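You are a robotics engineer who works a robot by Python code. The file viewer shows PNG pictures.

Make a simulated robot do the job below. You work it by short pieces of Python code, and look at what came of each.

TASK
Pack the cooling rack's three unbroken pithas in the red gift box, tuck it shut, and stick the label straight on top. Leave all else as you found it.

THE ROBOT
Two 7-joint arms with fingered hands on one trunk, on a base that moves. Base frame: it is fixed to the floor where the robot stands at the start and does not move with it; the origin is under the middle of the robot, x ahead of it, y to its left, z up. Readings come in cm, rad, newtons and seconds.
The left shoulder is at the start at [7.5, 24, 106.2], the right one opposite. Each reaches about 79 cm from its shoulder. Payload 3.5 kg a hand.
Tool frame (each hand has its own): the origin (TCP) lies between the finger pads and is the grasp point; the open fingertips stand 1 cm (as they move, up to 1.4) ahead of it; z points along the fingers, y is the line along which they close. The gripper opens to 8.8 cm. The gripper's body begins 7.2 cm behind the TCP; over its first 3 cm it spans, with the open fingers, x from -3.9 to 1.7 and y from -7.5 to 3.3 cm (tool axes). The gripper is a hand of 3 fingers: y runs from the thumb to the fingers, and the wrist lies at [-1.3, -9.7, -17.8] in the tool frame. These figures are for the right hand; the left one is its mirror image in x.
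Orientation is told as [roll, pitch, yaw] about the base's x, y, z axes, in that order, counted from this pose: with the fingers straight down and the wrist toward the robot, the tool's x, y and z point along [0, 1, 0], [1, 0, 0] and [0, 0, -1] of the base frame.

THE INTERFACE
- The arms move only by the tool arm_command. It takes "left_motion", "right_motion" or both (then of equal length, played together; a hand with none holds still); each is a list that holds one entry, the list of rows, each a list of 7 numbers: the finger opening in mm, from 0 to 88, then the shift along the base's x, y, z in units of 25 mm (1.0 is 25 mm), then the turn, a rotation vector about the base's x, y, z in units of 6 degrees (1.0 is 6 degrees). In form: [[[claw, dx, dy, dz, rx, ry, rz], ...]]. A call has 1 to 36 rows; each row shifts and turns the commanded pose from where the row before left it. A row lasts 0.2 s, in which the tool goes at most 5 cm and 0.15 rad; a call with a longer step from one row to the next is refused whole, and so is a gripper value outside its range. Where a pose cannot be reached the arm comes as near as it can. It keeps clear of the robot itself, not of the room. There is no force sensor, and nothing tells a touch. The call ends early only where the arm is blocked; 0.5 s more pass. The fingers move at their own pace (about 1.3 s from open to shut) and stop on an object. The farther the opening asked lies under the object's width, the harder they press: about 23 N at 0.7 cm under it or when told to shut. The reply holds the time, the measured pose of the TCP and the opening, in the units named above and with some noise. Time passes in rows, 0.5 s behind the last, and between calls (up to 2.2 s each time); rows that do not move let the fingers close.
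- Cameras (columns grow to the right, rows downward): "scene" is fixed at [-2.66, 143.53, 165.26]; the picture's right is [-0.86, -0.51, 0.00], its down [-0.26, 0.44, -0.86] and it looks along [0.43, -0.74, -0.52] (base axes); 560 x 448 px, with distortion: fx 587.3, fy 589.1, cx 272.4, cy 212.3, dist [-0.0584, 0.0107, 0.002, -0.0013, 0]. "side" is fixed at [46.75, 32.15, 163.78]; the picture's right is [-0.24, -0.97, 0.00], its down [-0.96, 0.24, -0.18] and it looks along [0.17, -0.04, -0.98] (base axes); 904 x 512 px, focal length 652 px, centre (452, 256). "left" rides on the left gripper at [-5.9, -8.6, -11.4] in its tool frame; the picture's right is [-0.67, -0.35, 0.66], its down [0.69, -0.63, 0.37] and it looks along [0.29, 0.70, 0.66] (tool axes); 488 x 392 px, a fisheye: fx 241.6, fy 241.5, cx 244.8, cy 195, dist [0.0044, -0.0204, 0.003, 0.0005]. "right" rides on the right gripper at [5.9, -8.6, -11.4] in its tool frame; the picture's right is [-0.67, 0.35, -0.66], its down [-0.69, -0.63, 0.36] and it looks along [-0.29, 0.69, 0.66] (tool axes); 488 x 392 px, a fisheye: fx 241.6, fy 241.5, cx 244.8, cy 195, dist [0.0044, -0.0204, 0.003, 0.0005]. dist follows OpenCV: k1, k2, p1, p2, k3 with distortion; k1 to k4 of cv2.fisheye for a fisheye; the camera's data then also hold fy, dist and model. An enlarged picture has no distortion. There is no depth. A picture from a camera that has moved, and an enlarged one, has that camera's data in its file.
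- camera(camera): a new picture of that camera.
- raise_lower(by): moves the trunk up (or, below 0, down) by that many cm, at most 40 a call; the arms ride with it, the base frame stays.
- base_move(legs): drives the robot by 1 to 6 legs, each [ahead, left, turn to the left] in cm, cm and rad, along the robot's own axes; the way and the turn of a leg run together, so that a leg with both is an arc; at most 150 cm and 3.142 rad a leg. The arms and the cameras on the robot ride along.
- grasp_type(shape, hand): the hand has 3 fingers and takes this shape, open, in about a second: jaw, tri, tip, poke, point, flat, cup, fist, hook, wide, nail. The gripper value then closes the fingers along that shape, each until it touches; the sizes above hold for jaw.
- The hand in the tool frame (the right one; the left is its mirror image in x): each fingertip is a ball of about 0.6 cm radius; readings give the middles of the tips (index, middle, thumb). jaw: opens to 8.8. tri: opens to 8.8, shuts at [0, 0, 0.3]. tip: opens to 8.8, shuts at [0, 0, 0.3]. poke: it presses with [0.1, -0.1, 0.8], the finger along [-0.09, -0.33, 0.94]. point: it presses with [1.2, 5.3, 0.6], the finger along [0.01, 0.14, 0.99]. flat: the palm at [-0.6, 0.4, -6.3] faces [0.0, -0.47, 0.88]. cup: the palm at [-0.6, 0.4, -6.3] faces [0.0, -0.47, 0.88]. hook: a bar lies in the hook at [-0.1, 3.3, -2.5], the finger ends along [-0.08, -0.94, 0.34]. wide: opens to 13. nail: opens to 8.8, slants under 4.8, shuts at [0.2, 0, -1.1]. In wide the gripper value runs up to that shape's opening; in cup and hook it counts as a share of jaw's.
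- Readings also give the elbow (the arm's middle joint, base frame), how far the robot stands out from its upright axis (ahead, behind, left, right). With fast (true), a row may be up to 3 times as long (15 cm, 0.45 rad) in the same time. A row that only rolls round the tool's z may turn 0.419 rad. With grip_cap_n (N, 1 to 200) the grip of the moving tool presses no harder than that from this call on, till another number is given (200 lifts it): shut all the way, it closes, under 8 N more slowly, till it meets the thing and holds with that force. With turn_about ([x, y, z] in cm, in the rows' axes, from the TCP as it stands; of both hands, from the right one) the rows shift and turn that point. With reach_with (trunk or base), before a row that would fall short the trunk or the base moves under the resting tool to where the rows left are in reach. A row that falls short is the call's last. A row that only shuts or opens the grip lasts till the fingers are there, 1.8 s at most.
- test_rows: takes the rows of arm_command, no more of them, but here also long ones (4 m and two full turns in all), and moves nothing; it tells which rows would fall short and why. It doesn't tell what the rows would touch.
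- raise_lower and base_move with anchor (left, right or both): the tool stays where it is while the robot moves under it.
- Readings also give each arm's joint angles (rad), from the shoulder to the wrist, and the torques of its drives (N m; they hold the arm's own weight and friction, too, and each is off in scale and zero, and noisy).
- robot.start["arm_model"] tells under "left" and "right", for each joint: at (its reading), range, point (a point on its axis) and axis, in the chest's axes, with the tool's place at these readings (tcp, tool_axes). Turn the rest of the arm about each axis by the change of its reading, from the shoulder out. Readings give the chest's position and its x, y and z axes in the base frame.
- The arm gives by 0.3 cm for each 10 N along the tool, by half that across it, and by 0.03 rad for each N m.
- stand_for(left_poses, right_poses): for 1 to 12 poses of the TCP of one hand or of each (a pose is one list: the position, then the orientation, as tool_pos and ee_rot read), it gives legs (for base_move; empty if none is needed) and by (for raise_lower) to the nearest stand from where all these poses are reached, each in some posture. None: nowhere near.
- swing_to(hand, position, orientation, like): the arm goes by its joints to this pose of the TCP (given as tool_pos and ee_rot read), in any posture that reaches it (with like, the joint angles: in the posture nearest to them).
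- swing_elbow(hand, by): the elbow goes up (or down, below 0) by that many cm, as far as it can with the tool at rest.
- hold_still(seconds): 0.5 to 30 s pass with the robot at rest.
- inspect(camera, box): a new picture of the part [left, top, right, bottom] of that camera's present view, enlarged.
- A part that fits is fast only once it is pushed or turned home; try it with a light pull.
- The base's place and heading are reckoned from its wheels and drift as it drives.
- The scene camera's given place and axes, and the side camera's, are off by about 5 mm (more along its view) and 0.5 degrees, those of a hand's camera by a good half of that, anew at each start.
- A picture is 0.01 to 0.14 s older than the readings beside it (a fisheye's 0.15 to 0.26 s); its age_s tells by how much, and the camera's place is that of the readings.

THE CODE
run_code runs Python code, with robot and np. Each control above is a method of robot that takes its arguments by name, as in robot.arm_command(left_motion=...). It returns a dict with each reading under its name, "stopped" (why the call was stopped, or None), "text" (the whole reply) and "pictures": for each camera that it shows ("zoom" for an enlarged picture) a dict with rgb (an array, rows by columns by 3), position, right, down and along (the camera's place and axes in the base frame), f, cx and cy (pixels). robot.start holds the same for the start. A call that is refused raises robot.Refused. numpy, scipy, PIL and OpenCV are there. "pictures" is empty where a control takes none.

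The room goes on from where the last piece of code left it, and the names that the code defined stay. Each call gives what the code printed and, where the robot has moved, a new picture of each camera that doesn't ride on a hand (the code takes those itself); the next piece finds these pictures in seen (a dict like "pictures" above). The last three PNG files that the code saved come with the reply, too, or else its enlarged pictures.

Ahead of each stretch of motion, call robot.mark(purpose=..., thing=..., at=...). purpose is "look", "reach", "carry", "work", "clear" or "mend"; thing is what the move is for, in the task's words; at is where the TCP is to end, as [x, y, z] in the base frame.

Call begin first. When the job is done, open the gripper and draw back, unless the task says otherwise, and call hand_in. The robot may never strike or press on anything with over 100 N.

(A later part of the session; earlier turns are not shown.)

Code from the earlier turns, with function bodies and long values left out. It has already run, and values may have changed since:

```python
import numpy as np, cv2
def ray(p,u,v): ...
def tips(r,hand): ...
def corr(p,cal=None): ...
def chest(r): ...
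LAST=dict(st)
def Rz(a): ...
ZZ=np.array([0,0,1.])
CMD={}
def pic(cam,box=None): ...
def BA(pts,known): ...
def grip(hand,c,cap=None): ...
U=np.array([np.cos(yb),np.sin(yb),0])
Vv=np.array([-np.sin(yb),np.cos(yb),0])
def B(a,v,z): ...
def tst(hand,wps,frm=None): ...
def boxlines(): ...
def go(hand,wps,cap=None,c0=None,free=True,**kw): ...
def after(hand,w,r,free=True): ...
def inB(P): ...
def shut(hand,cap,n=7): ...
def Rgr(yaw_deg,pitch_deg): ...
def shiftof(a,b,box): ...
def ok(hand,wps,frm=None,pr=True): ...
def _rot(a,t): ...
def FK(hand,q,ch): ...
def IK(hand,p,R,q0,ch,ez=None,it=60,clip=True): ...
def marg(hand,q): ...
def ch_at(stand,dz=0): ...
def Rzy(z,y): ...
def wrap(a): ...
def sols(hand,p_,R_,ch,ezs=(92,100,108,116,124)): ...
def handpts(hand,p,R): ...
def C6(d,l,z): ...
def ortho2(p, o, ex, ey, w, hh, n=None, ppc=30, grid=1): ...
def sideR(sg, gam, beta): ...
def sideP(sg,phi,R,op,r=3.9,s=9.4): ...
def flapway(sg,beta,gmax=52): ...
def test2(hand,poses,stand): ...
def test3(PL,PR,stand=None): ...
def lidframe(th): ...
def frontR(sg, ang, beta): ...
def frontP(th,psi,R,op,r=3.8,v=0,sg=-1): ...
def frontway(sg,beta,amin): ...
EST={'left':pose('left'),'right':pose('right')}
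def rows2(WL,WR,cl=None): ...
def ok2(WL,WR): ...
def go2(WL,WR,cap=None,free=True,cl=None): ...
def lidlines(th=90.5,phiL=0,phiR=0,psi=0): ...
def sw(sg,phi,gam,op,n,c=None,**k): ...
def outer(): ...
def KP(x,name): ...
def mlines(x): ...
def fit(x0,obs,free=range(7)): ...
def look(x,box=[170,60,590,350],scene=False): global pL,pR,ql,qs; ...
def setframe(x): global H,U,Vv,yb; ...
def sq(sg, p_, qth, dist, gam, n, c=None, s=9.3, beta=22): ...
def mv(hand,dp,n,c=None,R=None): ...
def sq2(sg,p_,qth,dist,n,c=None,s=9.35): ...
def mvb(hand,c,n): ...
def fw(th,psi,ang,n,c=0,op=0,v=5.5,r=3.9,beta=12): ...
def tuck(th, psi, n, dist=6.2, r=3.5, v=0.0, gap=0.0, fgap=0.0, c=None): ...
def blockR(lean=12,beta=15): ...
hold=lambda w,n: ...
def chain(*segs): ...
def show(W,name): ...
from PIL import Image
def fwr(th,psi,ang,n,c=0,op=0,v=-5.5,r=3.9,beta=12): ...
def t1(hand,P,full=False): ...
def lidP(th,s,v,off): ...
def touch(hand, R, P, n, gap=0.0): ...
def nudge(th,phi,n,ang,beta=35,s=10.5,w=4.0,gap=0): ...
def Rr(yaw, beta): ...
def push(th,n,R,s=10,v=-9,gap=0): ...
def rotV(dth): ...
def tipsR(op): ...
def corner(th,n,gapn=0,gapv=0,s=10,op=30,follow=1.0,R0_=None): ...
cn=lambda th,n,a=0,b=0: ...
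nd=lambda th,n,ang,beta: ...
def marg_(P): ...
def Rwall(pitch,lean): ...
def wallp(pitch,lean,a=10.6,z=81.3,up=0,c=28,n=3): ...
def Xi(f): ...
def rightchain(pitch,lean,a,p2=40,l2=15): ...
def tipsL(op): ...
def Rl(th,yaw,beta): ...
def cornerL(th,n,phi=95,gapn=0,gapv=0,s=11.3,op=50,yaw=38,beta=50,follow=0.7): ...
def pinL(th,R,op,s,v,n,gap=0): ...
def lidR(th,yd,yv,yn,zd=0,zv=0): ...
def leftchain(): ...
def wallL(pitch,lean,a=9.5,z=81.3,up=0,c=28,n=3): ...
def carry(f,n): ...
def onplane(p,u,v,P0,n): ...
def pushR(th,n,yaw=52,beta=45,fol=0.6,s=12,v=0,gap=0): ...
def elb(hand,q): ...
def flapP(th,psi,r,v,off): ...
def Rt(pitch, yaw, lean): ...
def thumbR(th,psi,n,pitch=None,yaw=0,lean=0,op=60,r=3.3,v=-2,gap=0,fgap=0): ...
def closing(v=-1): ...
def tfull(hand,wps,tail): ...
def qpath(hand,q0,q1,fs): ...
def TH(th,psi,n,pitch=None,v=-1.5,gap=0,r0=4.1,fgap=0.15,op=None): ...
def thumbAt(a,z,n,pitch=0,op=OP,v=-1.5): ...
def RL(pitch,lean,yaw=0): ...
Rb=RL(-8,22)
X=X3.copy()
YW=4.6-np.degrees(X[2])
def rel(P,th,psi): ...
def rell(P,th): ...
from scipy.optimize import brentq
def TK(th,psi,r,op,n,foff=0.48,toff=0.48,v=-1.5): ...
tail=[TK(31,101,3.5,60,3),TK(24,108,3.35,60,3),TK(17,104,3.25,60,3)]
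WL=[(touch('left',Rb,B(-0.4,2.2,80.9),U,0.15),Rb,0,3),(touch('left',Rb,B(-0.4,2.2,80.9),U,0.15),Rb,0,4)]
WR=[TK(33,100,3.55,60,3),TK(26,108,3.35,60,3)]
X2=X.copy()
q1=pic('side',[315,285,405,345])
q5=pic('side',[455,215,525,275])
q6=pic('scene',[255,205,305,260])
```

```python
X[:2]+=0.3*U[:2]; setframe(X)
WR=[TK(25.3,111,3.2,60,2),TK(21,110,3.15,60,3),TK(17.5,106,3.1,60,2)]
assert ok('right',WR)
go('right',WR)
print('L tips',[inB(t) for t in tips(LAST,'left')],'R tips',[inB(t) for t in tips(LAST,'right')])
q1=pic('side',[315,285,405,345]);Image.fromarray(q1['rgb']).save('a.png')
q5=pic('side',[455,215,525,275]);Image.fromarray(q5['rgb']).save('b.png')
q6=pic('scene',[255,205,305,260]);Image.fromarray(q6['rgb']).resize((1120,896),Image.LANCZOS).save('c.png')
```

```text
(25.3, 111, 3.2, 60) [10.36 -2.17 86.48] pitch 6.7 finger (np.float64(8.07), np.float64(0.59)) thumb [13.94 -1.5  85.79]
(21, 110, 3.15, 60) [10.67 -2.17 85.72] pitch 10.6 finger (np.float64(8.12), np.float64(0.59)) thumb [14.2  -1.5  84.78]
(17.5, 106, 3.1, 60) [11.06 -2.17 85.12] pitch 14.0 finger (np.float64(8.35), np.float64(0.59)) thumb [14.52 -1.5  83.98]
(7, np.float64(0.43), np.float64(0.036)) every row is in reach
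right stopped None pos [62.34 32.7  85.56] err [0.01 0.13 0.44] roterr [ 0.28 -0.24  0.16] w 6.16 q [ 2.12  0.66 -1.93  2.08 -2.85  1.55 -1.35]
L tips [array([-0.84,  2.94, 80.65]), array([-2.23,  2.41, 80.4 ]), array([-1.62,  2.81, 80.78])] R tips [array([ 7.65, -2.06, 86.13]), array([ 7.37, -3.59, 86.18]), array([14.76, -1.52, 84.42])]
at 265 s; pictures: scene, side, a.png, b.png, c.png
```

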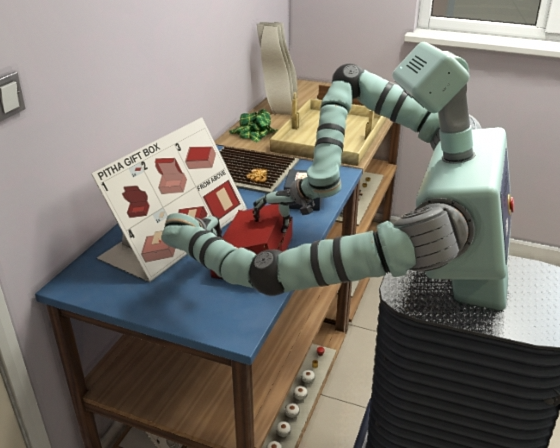

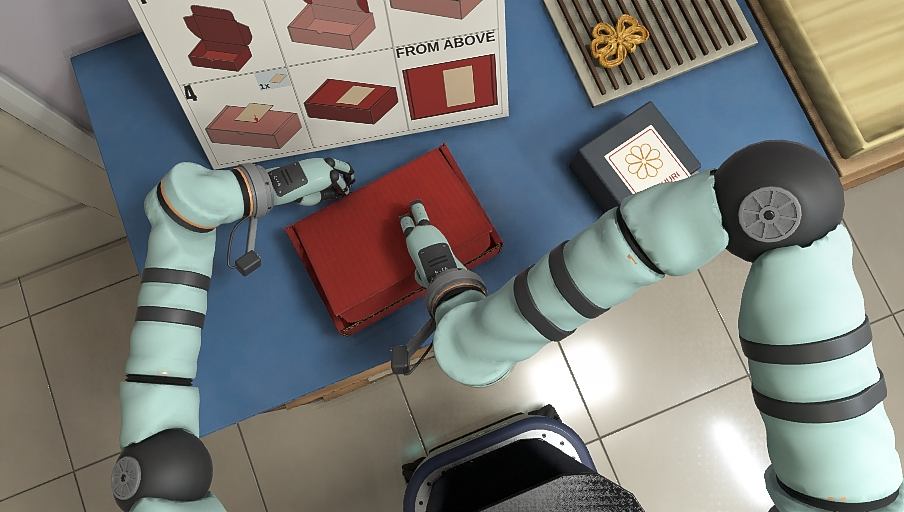

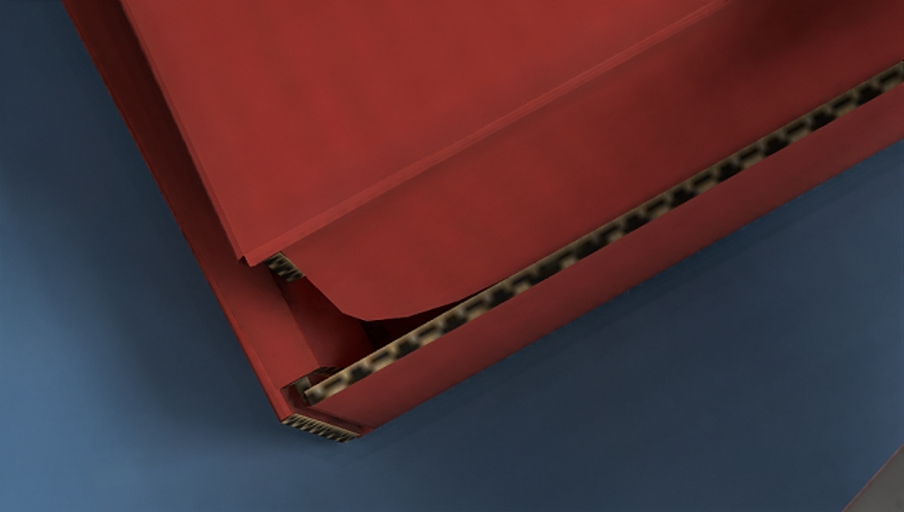

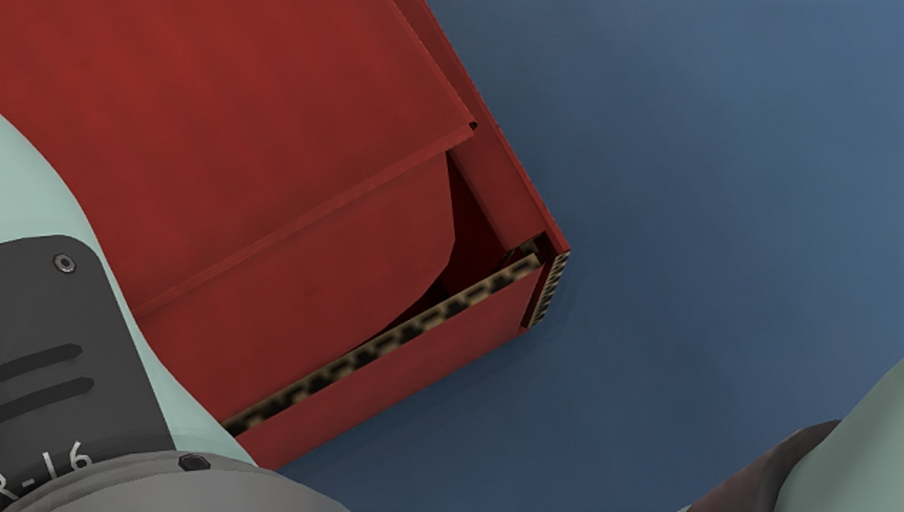

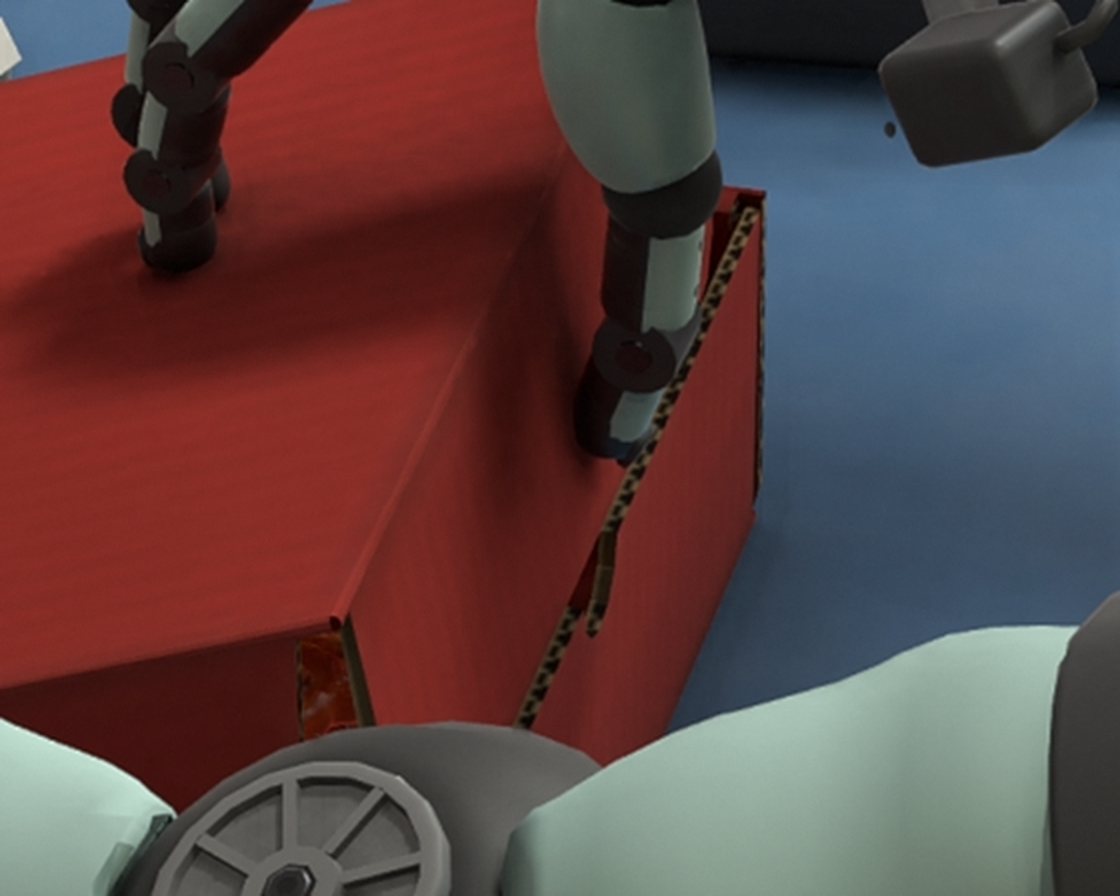

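```python
pR=pic('right');Image.fromarray(pR['rgb']).resize((976,784),Image.LANCZOS).save('a.png')
q4=pic('right',[110,270,230,360]);Image.fromarray(q4['rgb']).resize((976,784),Image.LANCZOS).save('b.png')
pL=pic('left');Image.fromarray(pL['rgb']).resize((976,784),Image.LANCZOS).save('c.png')
obs=[((q1,279,421),('box',15.1,11.55,0)),((q5,571,251),('box',15.1,-11.55,0)),((q1,243,263),('lid',14.85,10.6)),((q5,476,125),('lid',14.85,-10.6)),((q6,335/2,622/2),('lid',14.85,10.6)),((q6,765/2,192/2),('box',15.1,-11.55,0))]
X4=fit(np.r_[X[:3],20,87,95,105],obs,free=[0,1,2,3])
print(LAST['right_joint torques'],LAST['right_fingertips'])
print([rell(t,X4[3]) for t in tips(LAST,'right')])
```

```text
fit hinge [72.43 37.52] yaw 15.1 lid,L,R,front [ 21.9  87.   95.  105. ] res [0.16 0.17 0.08 0.08 0.05 0.04]
[5.29, 1.06, -0.47, 0.11, 1.03, -0.31, -0.06] [[0.54, 3.36, 0.28], [-0.92, 3.89, 0.3], [-0.12, -3.94, 0.18]]
[(np.float64(8.6), np.float64(0.35)), (np.float64(8.36), np.float64(0.49)), (np.float64(14.56), np.float64(-3.89))]
at 267 s; pictures: a.png, b.png, c.png
```

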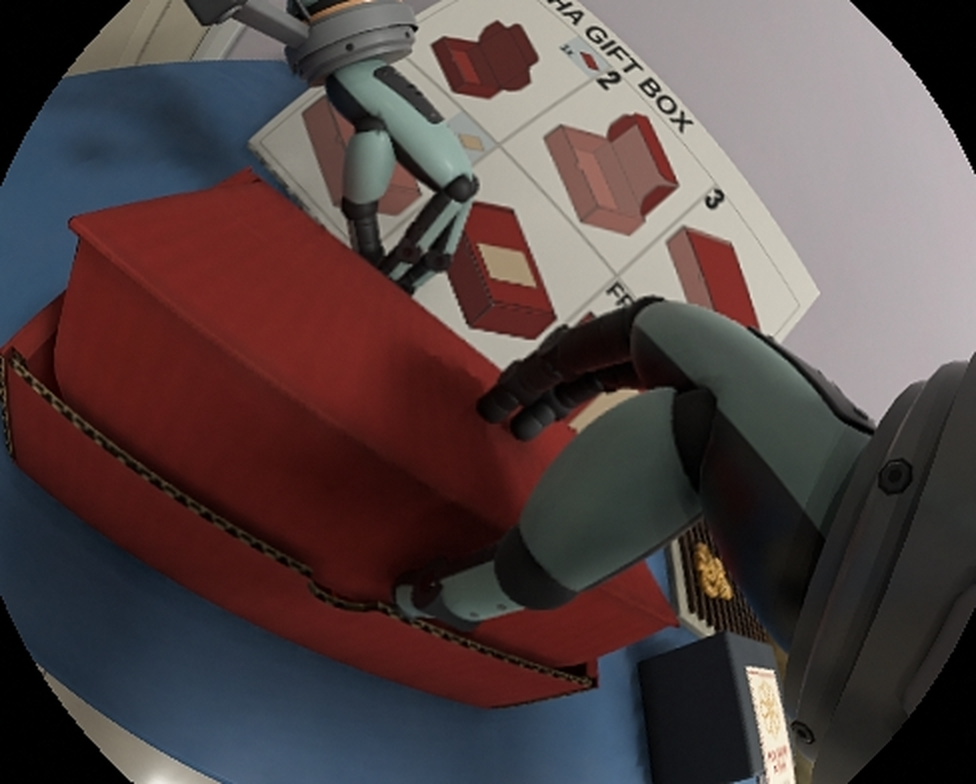

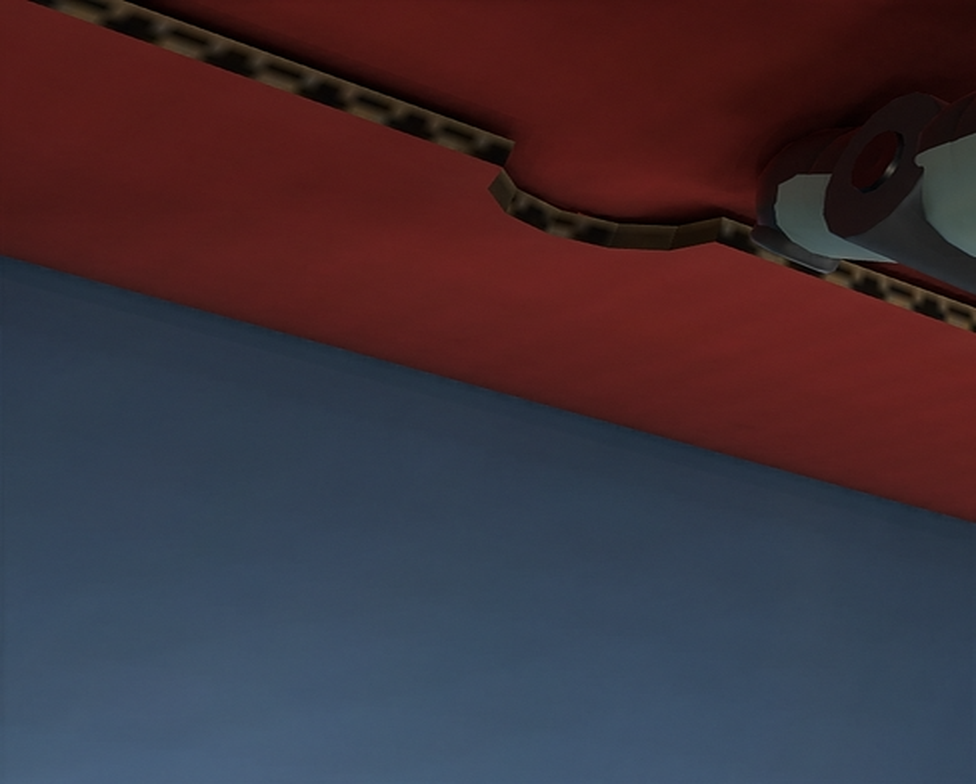

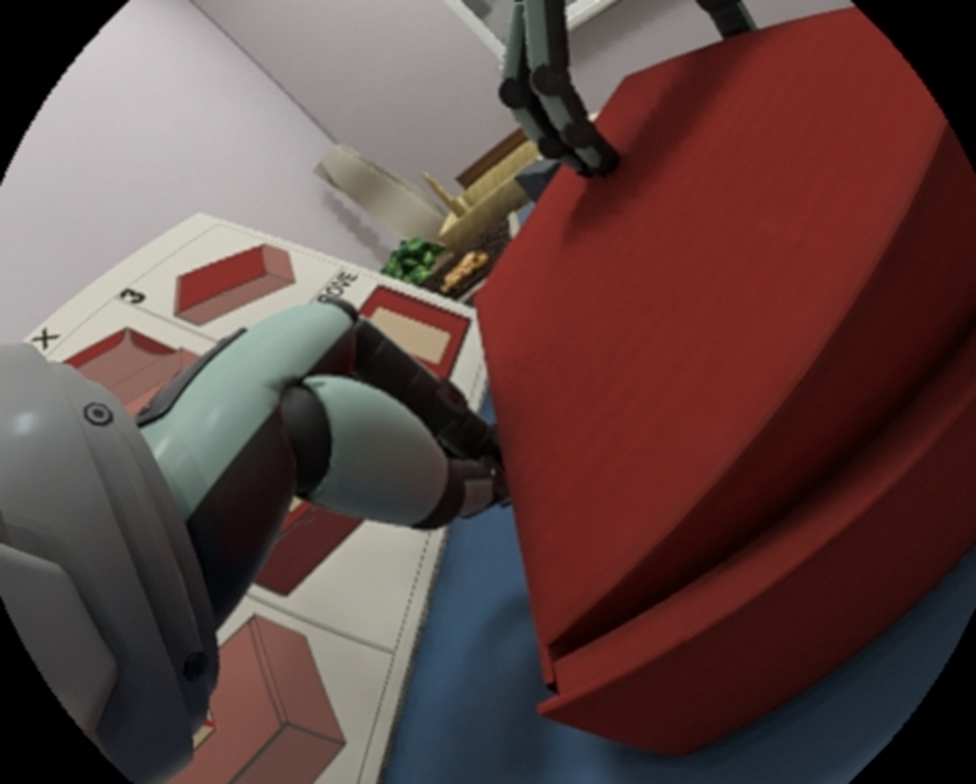

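```python
def tri(obs):
    A=np.zeros((3,3));b=np.zeros(3);L=[]
    for p,u,v in obs:
        pc=corr(p); d=ray(pc,u,v); o=np.array(pc['position'])
        if isinstance(d,tuple): o,d=d
        d=d/np.linalg.norm(d); M=np.eye(3)-np.outer(d,d); A+=M; b+=M@o; L.append((M,o))
    P=np.linalg.solve(A,b); return P,[round(float(np.linalg.norm(M@(P-o))),2) for M,o in L]
X[:3]=X4[:3]; setframe(X)
for nm,o in [('creaseL',[(q1,243,263),(q6,335/2,622/2),(pR,70/2,222/2)]),('creaseR',[(q5,476,125),(pR,678/2,625/2)]),('wall top R',[(q5,541,264),(q6,757/2,210/2),(pR,593/2,684/2)]),('wall top L',[(q1,310,402),(pR,12/2,358/2)]),
   ('notch R',[(q6,618/2,532/2),(q4,720/2,230/2)]),('notch L',[(q6,575/2,610/2),(q4,511/2,155/2)]),('flap vertex L',[(q1,338,311),(pR,55/2,372/2)]),('flap root L',[(q1,284,253),(q6,345/2,622/2),(pR,82/2,240/2)])]:
    P,e=tri(o); print(nm,inB(P),e)
ch=chest(LAST)
def Jac(hand,q):
    o=FK(hand,q,ch); pts,ax=o[2],o[3]
    return np.array([np.cross(ax[i],o[0]-pts[i])/100 for i in range(7)])
J=Jac('right',np.array(LAST['right_joint angles'])); dt=np.array(LAST['right_joint torques'])-np.array([10.4,4.28,3.36,-2.48,-0.43,-0.06,-0.1])
F=np.linalg.lstsq(J,-dt,rcond=None)[0]; print('force on hand (U,V,Z)',np.array([U,Vv,ZZ])@F, J@F+dt)
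```

```text
creaseL [13.85 10.45 87.6 ] [0.22, 0.36, 0.48]
creaseR [ 13.59 -10.78  86.85] [0.1, 0.1]
wall top R [ 15.01 -11.2   82.52] [0.1, 0.07, 0.16]
wall top L [15.16 11.15 83.08] [0.04, 0.04]
notch R [15.1  -0.34 83.17] [0.31, 0.31]
notch L [14.94  1.5  82.76] [0.2, 0.2]
flap vertex L [14.07 10.3  82.16] [0.03, 0.03]
flap root L [13.9   9.97 87.37] [0.13, 0.32, 0.4]
force on hand (U,V,Z) [ 2.78 -0.41 12.22] [ 0.53 -0.43 -0.64  0.05 -0.2   0.06  0.2 ]
at 267 s; pictures: none, as the robot has not moved
```

```python
P0,R0_=CMD['right'][:2] if isinstance(CMD.get('right'),(tuple,list)) else (WR[-1][0],WR[-1][1])
P0,R0_=WR[-1][0],WR[-1][1]
Fp=P0+R0_@((tipsR(60)[0]+tipsR(60)[1])/2)
def fing(Fp,pitch,op,n):
    R=Rt(pitch,YW,0); return (Fp-R@((tipsR(op)[0]+tipsR(op)[1])/2),R,op,n)
print(inB(EST['right'][0]),inB(P0),inB(Fp))
EST['right']=(P0,R0_)
W=[fing(Fp,13,70,2),fing(Fp,9,78,2)]
assert ok('right',W)
go('right',W)
print('R tips',[inB(t) for t in tips(LAST,'right')],LAST['right_joint torques'])
q1=pic('side',[315,285,405,345]);Image.fromarray(q1['rgb']).save('a.png')
pR=pic('right');Image.fromarray(pR['rgb']).resize((976,784),Image.LANCZOS).save('b.png')
q6=pic('scene',[255,205,305,260]);Image.fromarray(q6['rgb']).resize((1120,896),Image.LANCZOS).save('c.png')
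```

```text
[11.02 -2.11 85.28] [11.03 -2.16 85.12] [ 7.64 -3.01 85.64]
(4, np.float64(0.31), np.float64(0.038)) every row is in reach
right stopped None pos [61.36 32.52 85.13] err [-0.06  0.1  -0.16] roterr [0.16 0.01 0.01] w 7.88 q [ 2.12  0.68 -1.9   2.07 -2.74  1.5  -1.41]
R tips [array([ 7.33, -2.18, 85.61]), array([ 7.52, -3.71, 85.56]), array([16.39, -1.2 , 84.29])] [11.28, 4.47, 4.3, -1.51, -0.52, -0.03, -0.11]
at 272 s; pictures: scene, side, a.png, b.png, c.png
```

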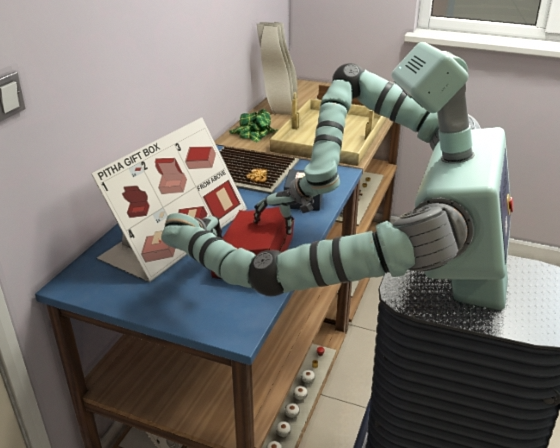

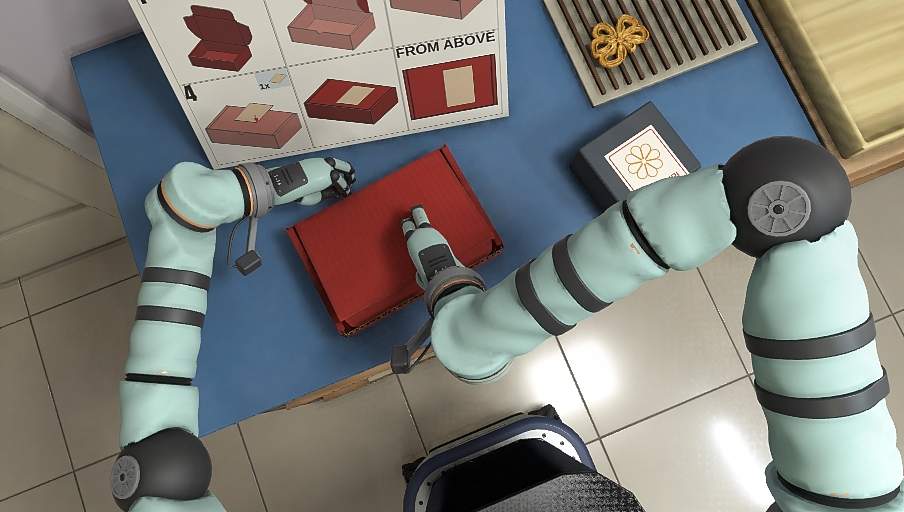

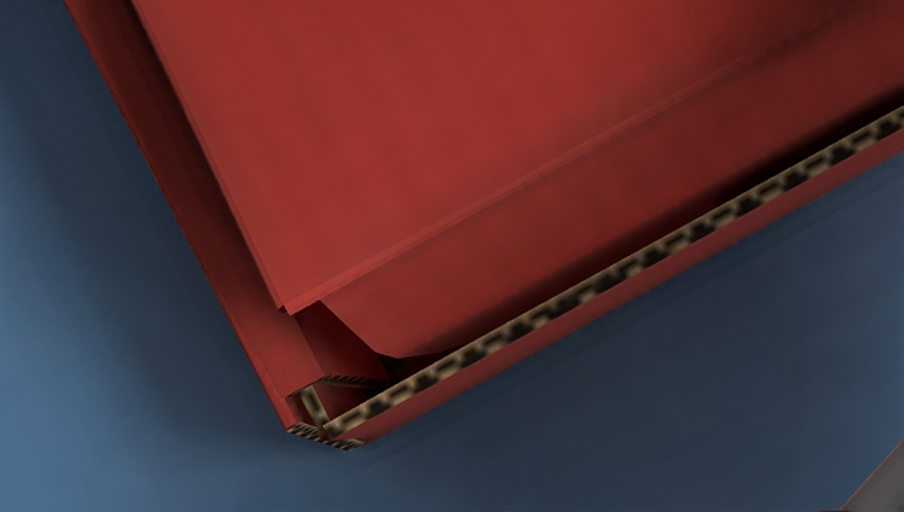

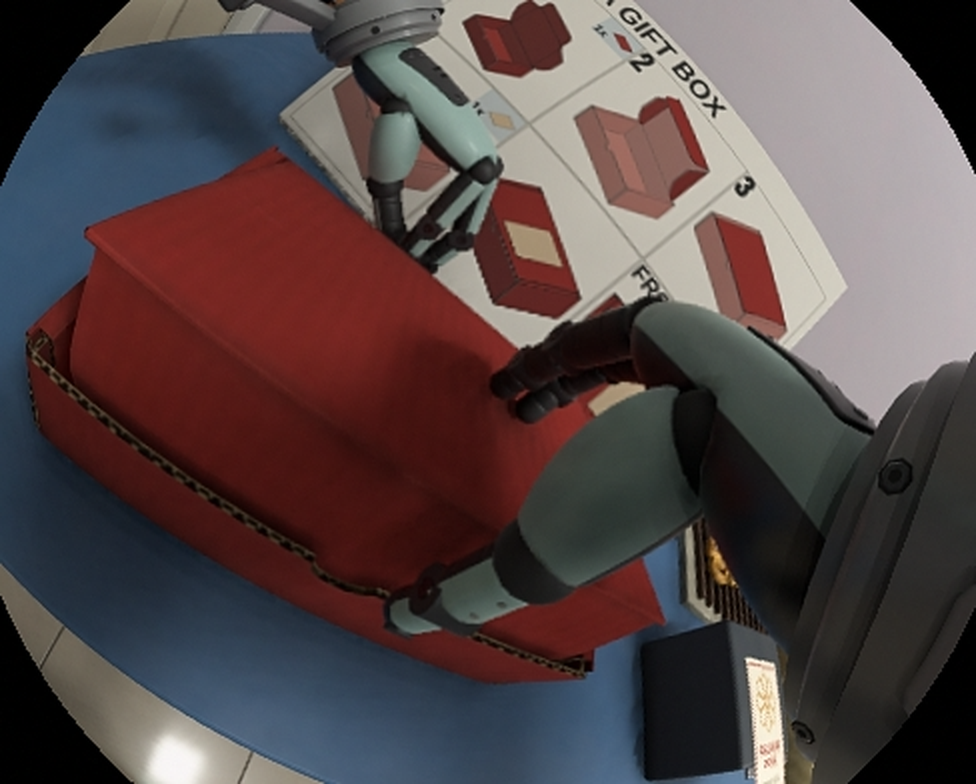

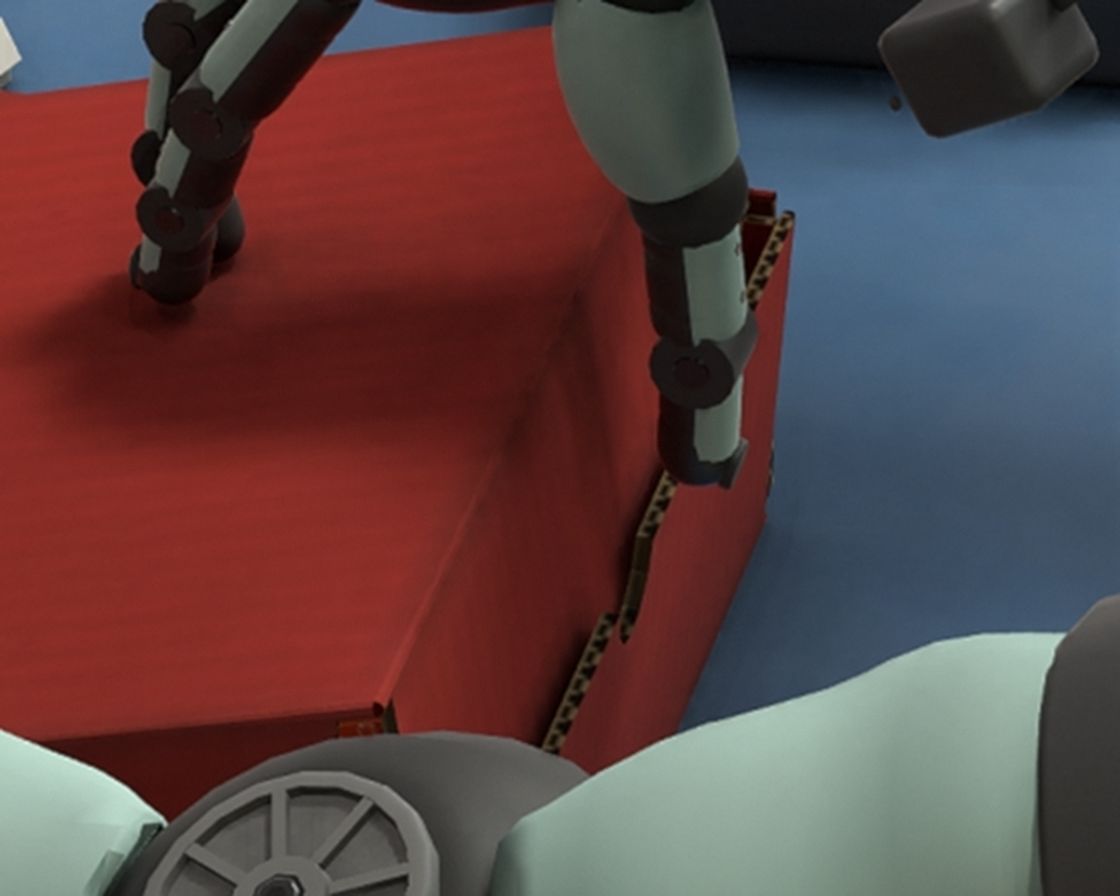

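```python
W=[fing(B(9.9,-2.4,86.5),5,72,2),fing(B(10.7,-2.2,85.5),2,70,2),fing(B(10.9,-2.2,84.1),0,70,3)]
assert ok('right',W)
robot.mark(purpose='work',thing='press the lid of the gift box shut',at=[float(x) for x in fing(B(10.9,-2.2,83.1),0,70,3)[0]])
go('right',W)
print('R tips',[inB(t) for t in tips(LAST,'right')],LAST['right_joint torques'])
q1=pic('side',[270,130,530,350]);Image.fromarray(q1['rgb']).save('a.png')
pR=pic('right');Image.fromarray(pR['rgb']).resize((976,784),Image.LANCZOS).save('b.png')
pL=pic('left');Image.fromarray(pL['rgb']).resize((976,784),Image.LANCZOS).save('c.png')
```

```text
(7, np.float64(1.31), np.float64(0.042)) every row is in reach
right stopped None pos [58.44 32.49 84.39] err [-0.01  0.1  -0.04] roterr [ 0.01 -0.11  0.04] w 6.87 q [ 2.11  0.68 -1.85  2.07 -2.55  1.47 -1.49]
R tips [array([10.69, -1.38, 84.1 ]), array([10.98, -2.84, 84.05]), array([18.94, -0.55, 84.2 ])] [10.43, 3.69, 3.58, -0.73, -0.08, -0.08, -0.1]
at 274 s; pictures: scene, side, a.png, b.png, c.png
```

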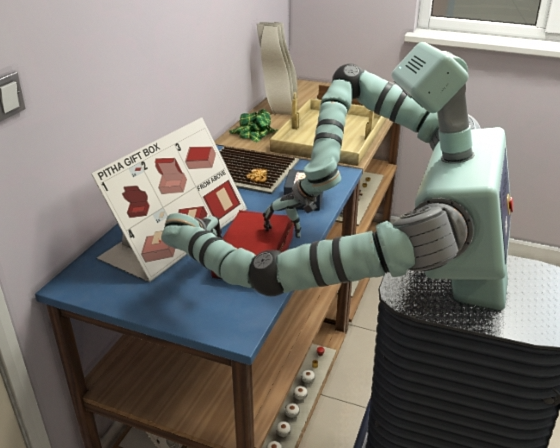

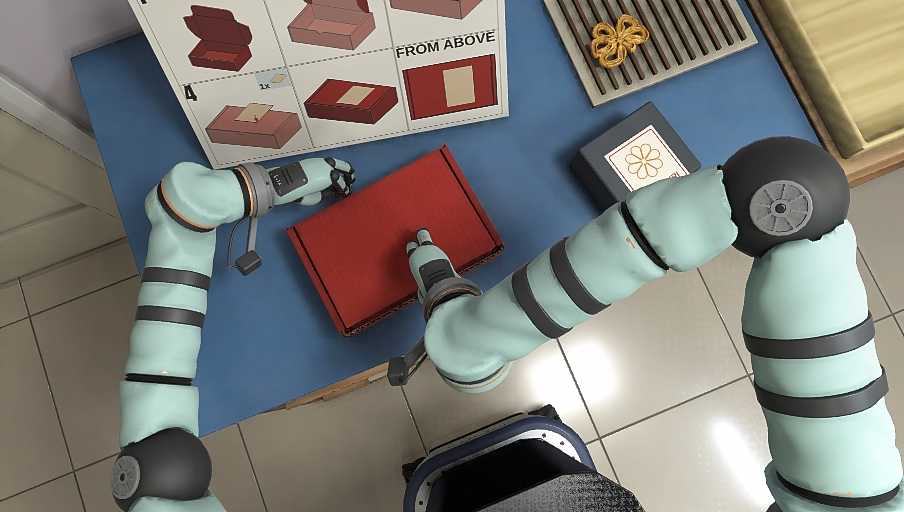

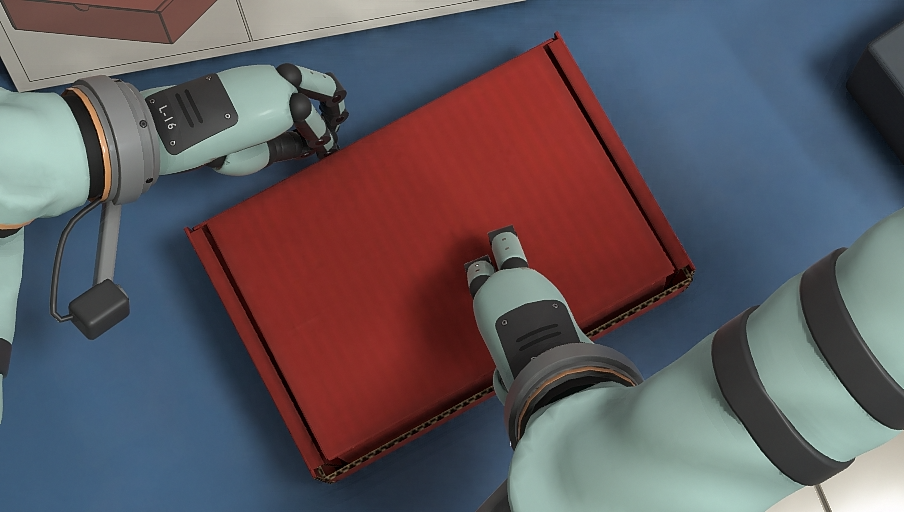

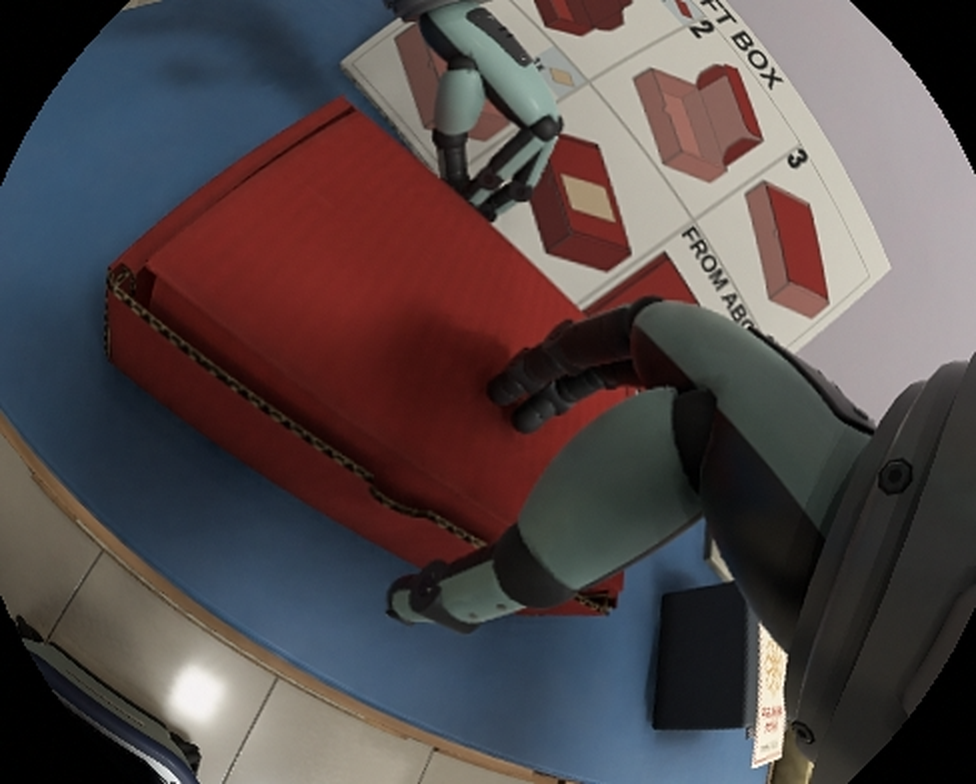

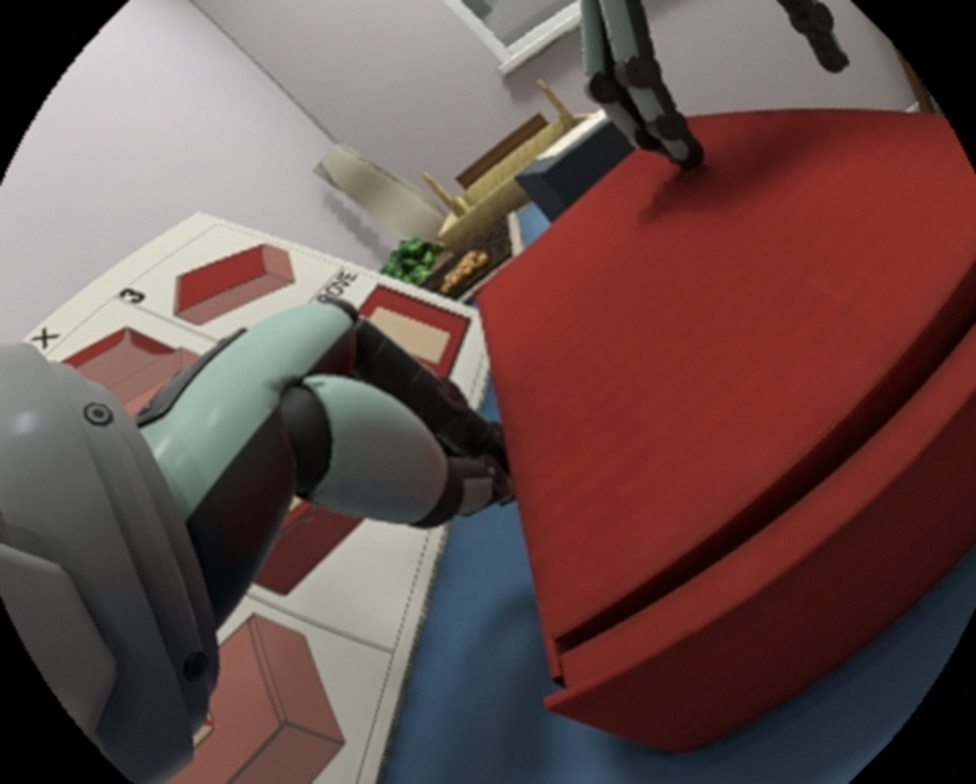

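```python
W=[fing(B(10.95,-2.2,83.1),0,70,4)]
assert ok('right',W)
go('right',W)
print('R tips',[inB(t) for t in tips(LAST,'right')],LAST['right_joint torques'])
q1=pic('side',[270,130,530,350]);Image.fromarray(q1['rgb']).save('a.png')
pR=pic('right');Image.fromarray(pR['rgb']).resize((976,784),Image.LANCZOS).save('b.png')
q6=pic('scene',[255,205,305,260]);Image.fromarray(q6['rgb']).resize((1120,896),Image.LANCZOS).save('c.png')
```

```text
(4, np.float64(0.34), np.float64(0.0)) every row is in reach
right stopped None pos [58.57 32.35 83.3 ] err [ 0.16 -0.03 -0.13] roterr [ 0.01 -0.11  0.04] w 6.85 q [ 2.09  0.67 -1.86  2.07 -2.58  1.47 -1.48]
R tips [array([10.6 , -1.54, 83.01]), array([10.82, -2.91, 83.11]), array([18.85, -0.72, 83.11])] [10.89, 3.67, 3.7, -1.68, -0.39, -0.02, -0.1]
at 279 s; pictures: scene, side, a.png, b.png, c.png
```

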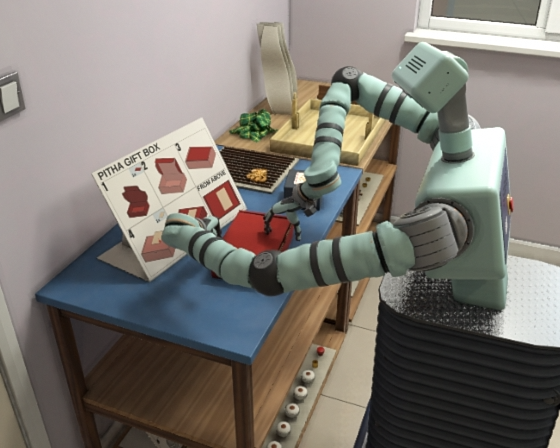

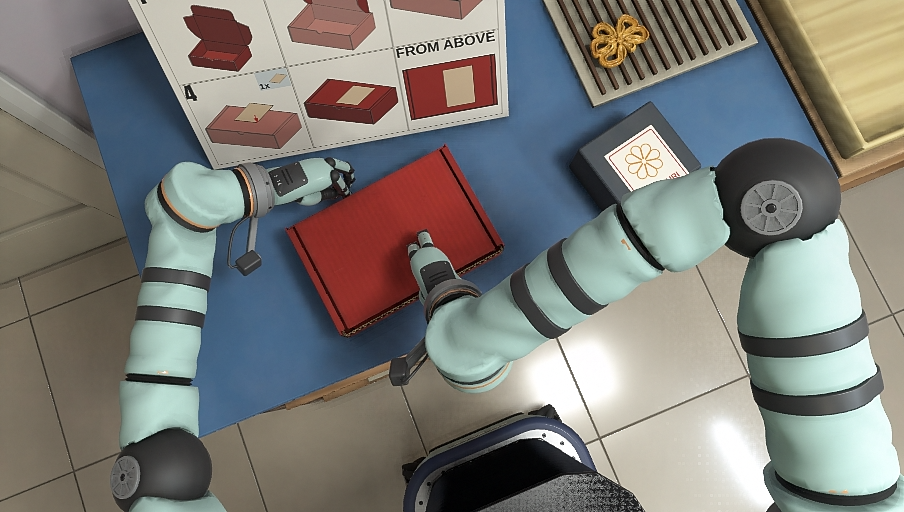

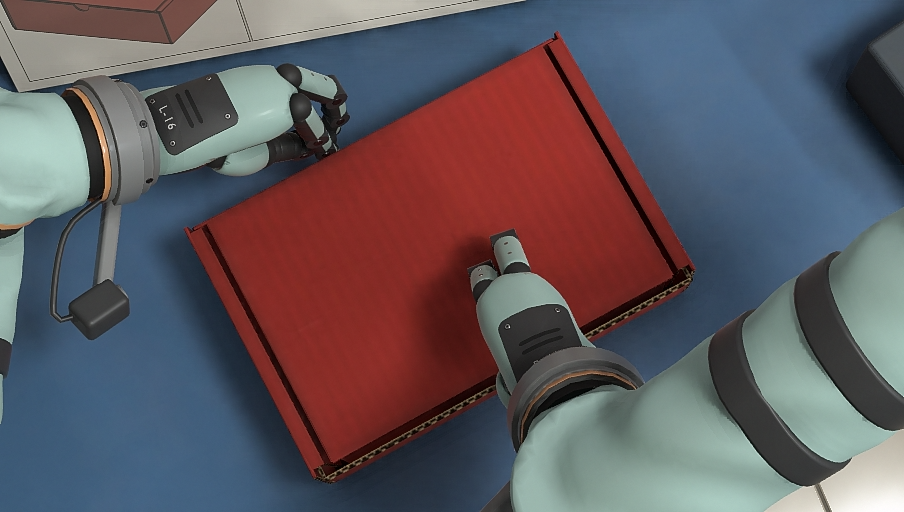

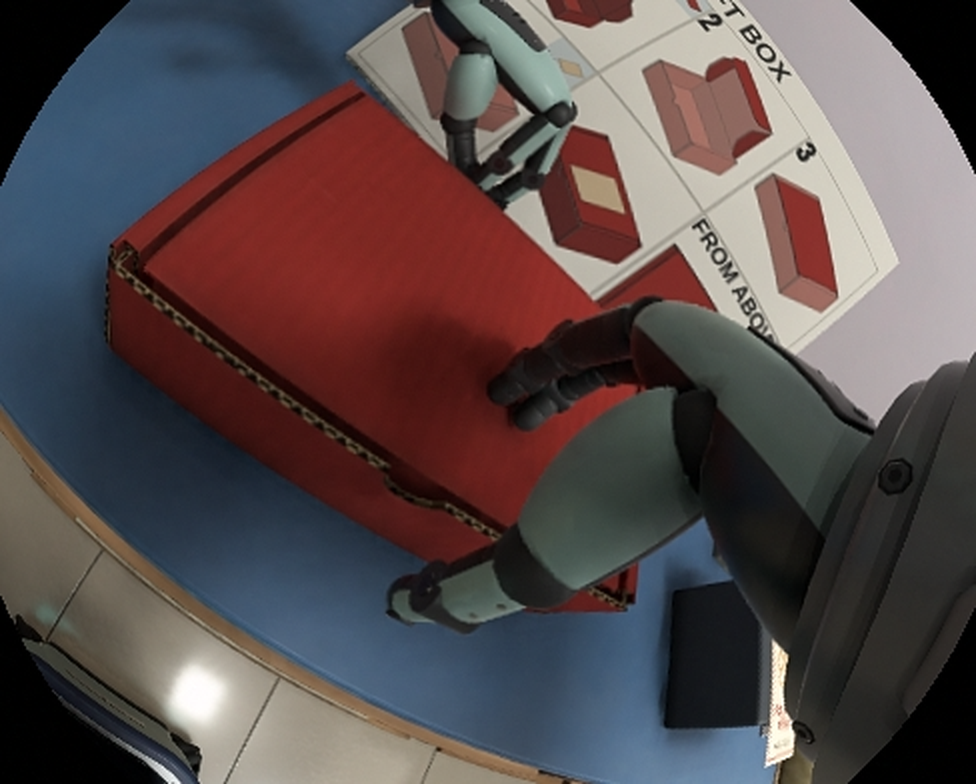

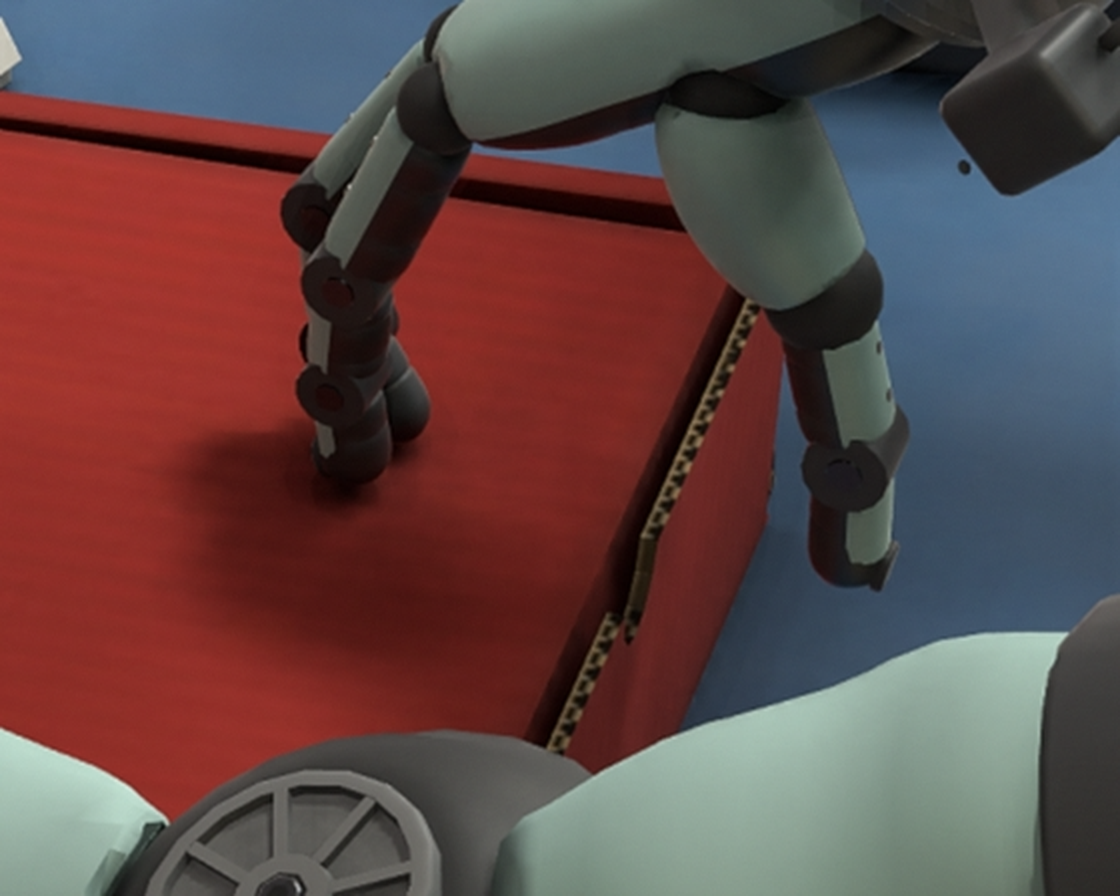

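```python
q6=pic('scene',[280,165,345,215]);Image.fromarray(q6['rgb']).resize((1120,896),Image.LANCZOS).save('a.png')
q4=pic('right',[320,280,420,392]);Image.fromarray(q4['rgb']).resize((976,976),Image.LANCZOS).save('b.png')
LC_=np.array([[68.7,6.95],[71.3,-0.15],[58.0,2.97],[60.7,-4.13]]); 
ulv=np.r_[(LC_[0]+LC_[1]-LC_[2]-LC_[3])/2,0]; ulv/=np.linalg.norm(ulv); vlv=np.cross(ZZ,ulv)
Ln=np.r_[(LC_[2]+LC_[3])/2,83.68]
def Rlab(u,tilt,up=True):
    t=np.radians(tilt); z=u*np.cos(t)-ZZ*np.sin(t); y=ZZ*np.cos(t)+u*np.sin(t)
    return Rzy(z,y if up else -y)
ch=chest(LAST); print(LAST['right_joint angles'],LAST['right_elbow'],LAST['chest position'])
for up in (True,False):
    print('fingers up' if up else 'thumb up')
    print(' pick');sols('right',Ln+ulv*0.7,Rlab(ulv,5,up),ch,ezs=(76,84,92,100,108,116))
    print(' place');sols('right',B(12,0,86),Rlab(U,17,up),ch,ezs=(76,84,92,100,108,116))
```

```text
[2.087, 0.667, -1.862, 2.068, -2.576, 1.47, -1.477] [53.11, 6.09, 116.85] [15.04, 28.02, 106.69]
fingers up
 pick
   ez76 q1-4 [-0.01 -0.04  0.56  1.9 ] A [-1.06  1.    0.88] m0.36 | B [ 2.62 -1.   -1.73] m0.24
   ez84 q1-4 [-0.18  0.71 -0.07  1.89] A [ 0.38  0.9  -0.22] m0.63 | B [-2.29 -0.9  -2.89] m0.11
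   ez92 q1-4 [-0.02  1.15 -0.53  1.9 ] A [ 0.78  1.37 -0.74] m0.62 | B [-1.59 -1.37 -3.11] m-0.11
   ez100 q1-4 [ 0.74  1.42 -1.6   1.92] A [ 0.81  2.09 -1.19] m0.59 | B [-0.91 -2.1  -2.91] m0.10
 place
   ez76 q1-4 [ 0.36  0.16 -0.78  1.91] A [ 1.33  0.89 -1.89] m0.56 | B [-1.34 -0.89  1.72] m0.56
   ez84 q1-4 [ 0.88  0.49 -1.3   1.93] A [ 1.41  1.72 -2.05] m0.58 | B [-0.68 -1.72  2.14] m0.58
   ez92 q1-4 [ 1.26  0.52 -1.68  1.94] A [ 1.37  2.26 -2.15] m0.58 | B [-0.14 -2.26  2.62] m0.38
   ez100 q1-4 [ 1.61  0.41 -2.04  1.93] A [ 1.14  2.97 -2.42] m-0.10 | B [-2.09  1.37  0.19] m-0.80
thumb up
 pick
   ez76 q1-4 [0.14 0.14 0.53 2.43] A [ 3.12  1.97 -0.99] m-0.26 | B [ 1.3  -2.28 -2.98] m0.02
   ez84 q1-4 [-0.09  0.71  0.28  2.41] A [-2.8   1.42 -0.25] m0.06 | B [ 1.15 -1.42 -2.58] m0.10
   ez92 q1-4 [-0.17  1.06  0.17  2.41] A [-2.73  1.11  0.17] m0.10 | B [ 1.01 -1.11 -2.37] m0.10
   ez100 q1-4 [-0.23  1.37  0.07  2.4 ] A [-2.78  0.88  0.58] m0.08 | B [ 0.82 -0.88 -2.1 ] m0.11
   ez108 q1-4 [-0.23  1.68 -0.07  2.4 ] A [-3.   0.7  1.1] m-0.13 | B [ 0.51 -0.7  -1.68] m0.11
   ez116 q1-4 [ 2.34  1.81 -2.9   2.41] A [2.71 0.68 1.77] m-0.34 | B [-0.09 -0.68 -1.03] m-0.34
 place
   ez84 q1-4 [ 0.95  0.18 -0.73  2.03] A [ 2.25  2.56 -0.1 ] m0.30 | B [-0.09 -1.99 -2.55] m-0.29
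   ez92 q1-4 [ 1.23  0.44 -1.    2.04] A [2.79 2.31 0.49] m0.07 | B [ 1.34 -2.31 -0.95] m0.47
   ez100 q1-4 [ 1.5   0.57 -1.27  2.05] A [-3.11  2.02  0.93] m-0.25 | B [ 1.38 -2.02 -0.86] m0.46
   ez108 q1-4 [ 1.78  0.62 -1.55  2.05] A [-2.82  1.72  1.29] m0.04 | B [ 1.38 -1.72 -0.79] m0.46
   ez116 q1-4 [ 2.08  0.57 -1.85  2.05] A [-2.58  1.39  1.63] m0.28 | B [ 1.35 -1.39 -0.71] m0.46
at 281 s; pictures: a.png, b.png
```

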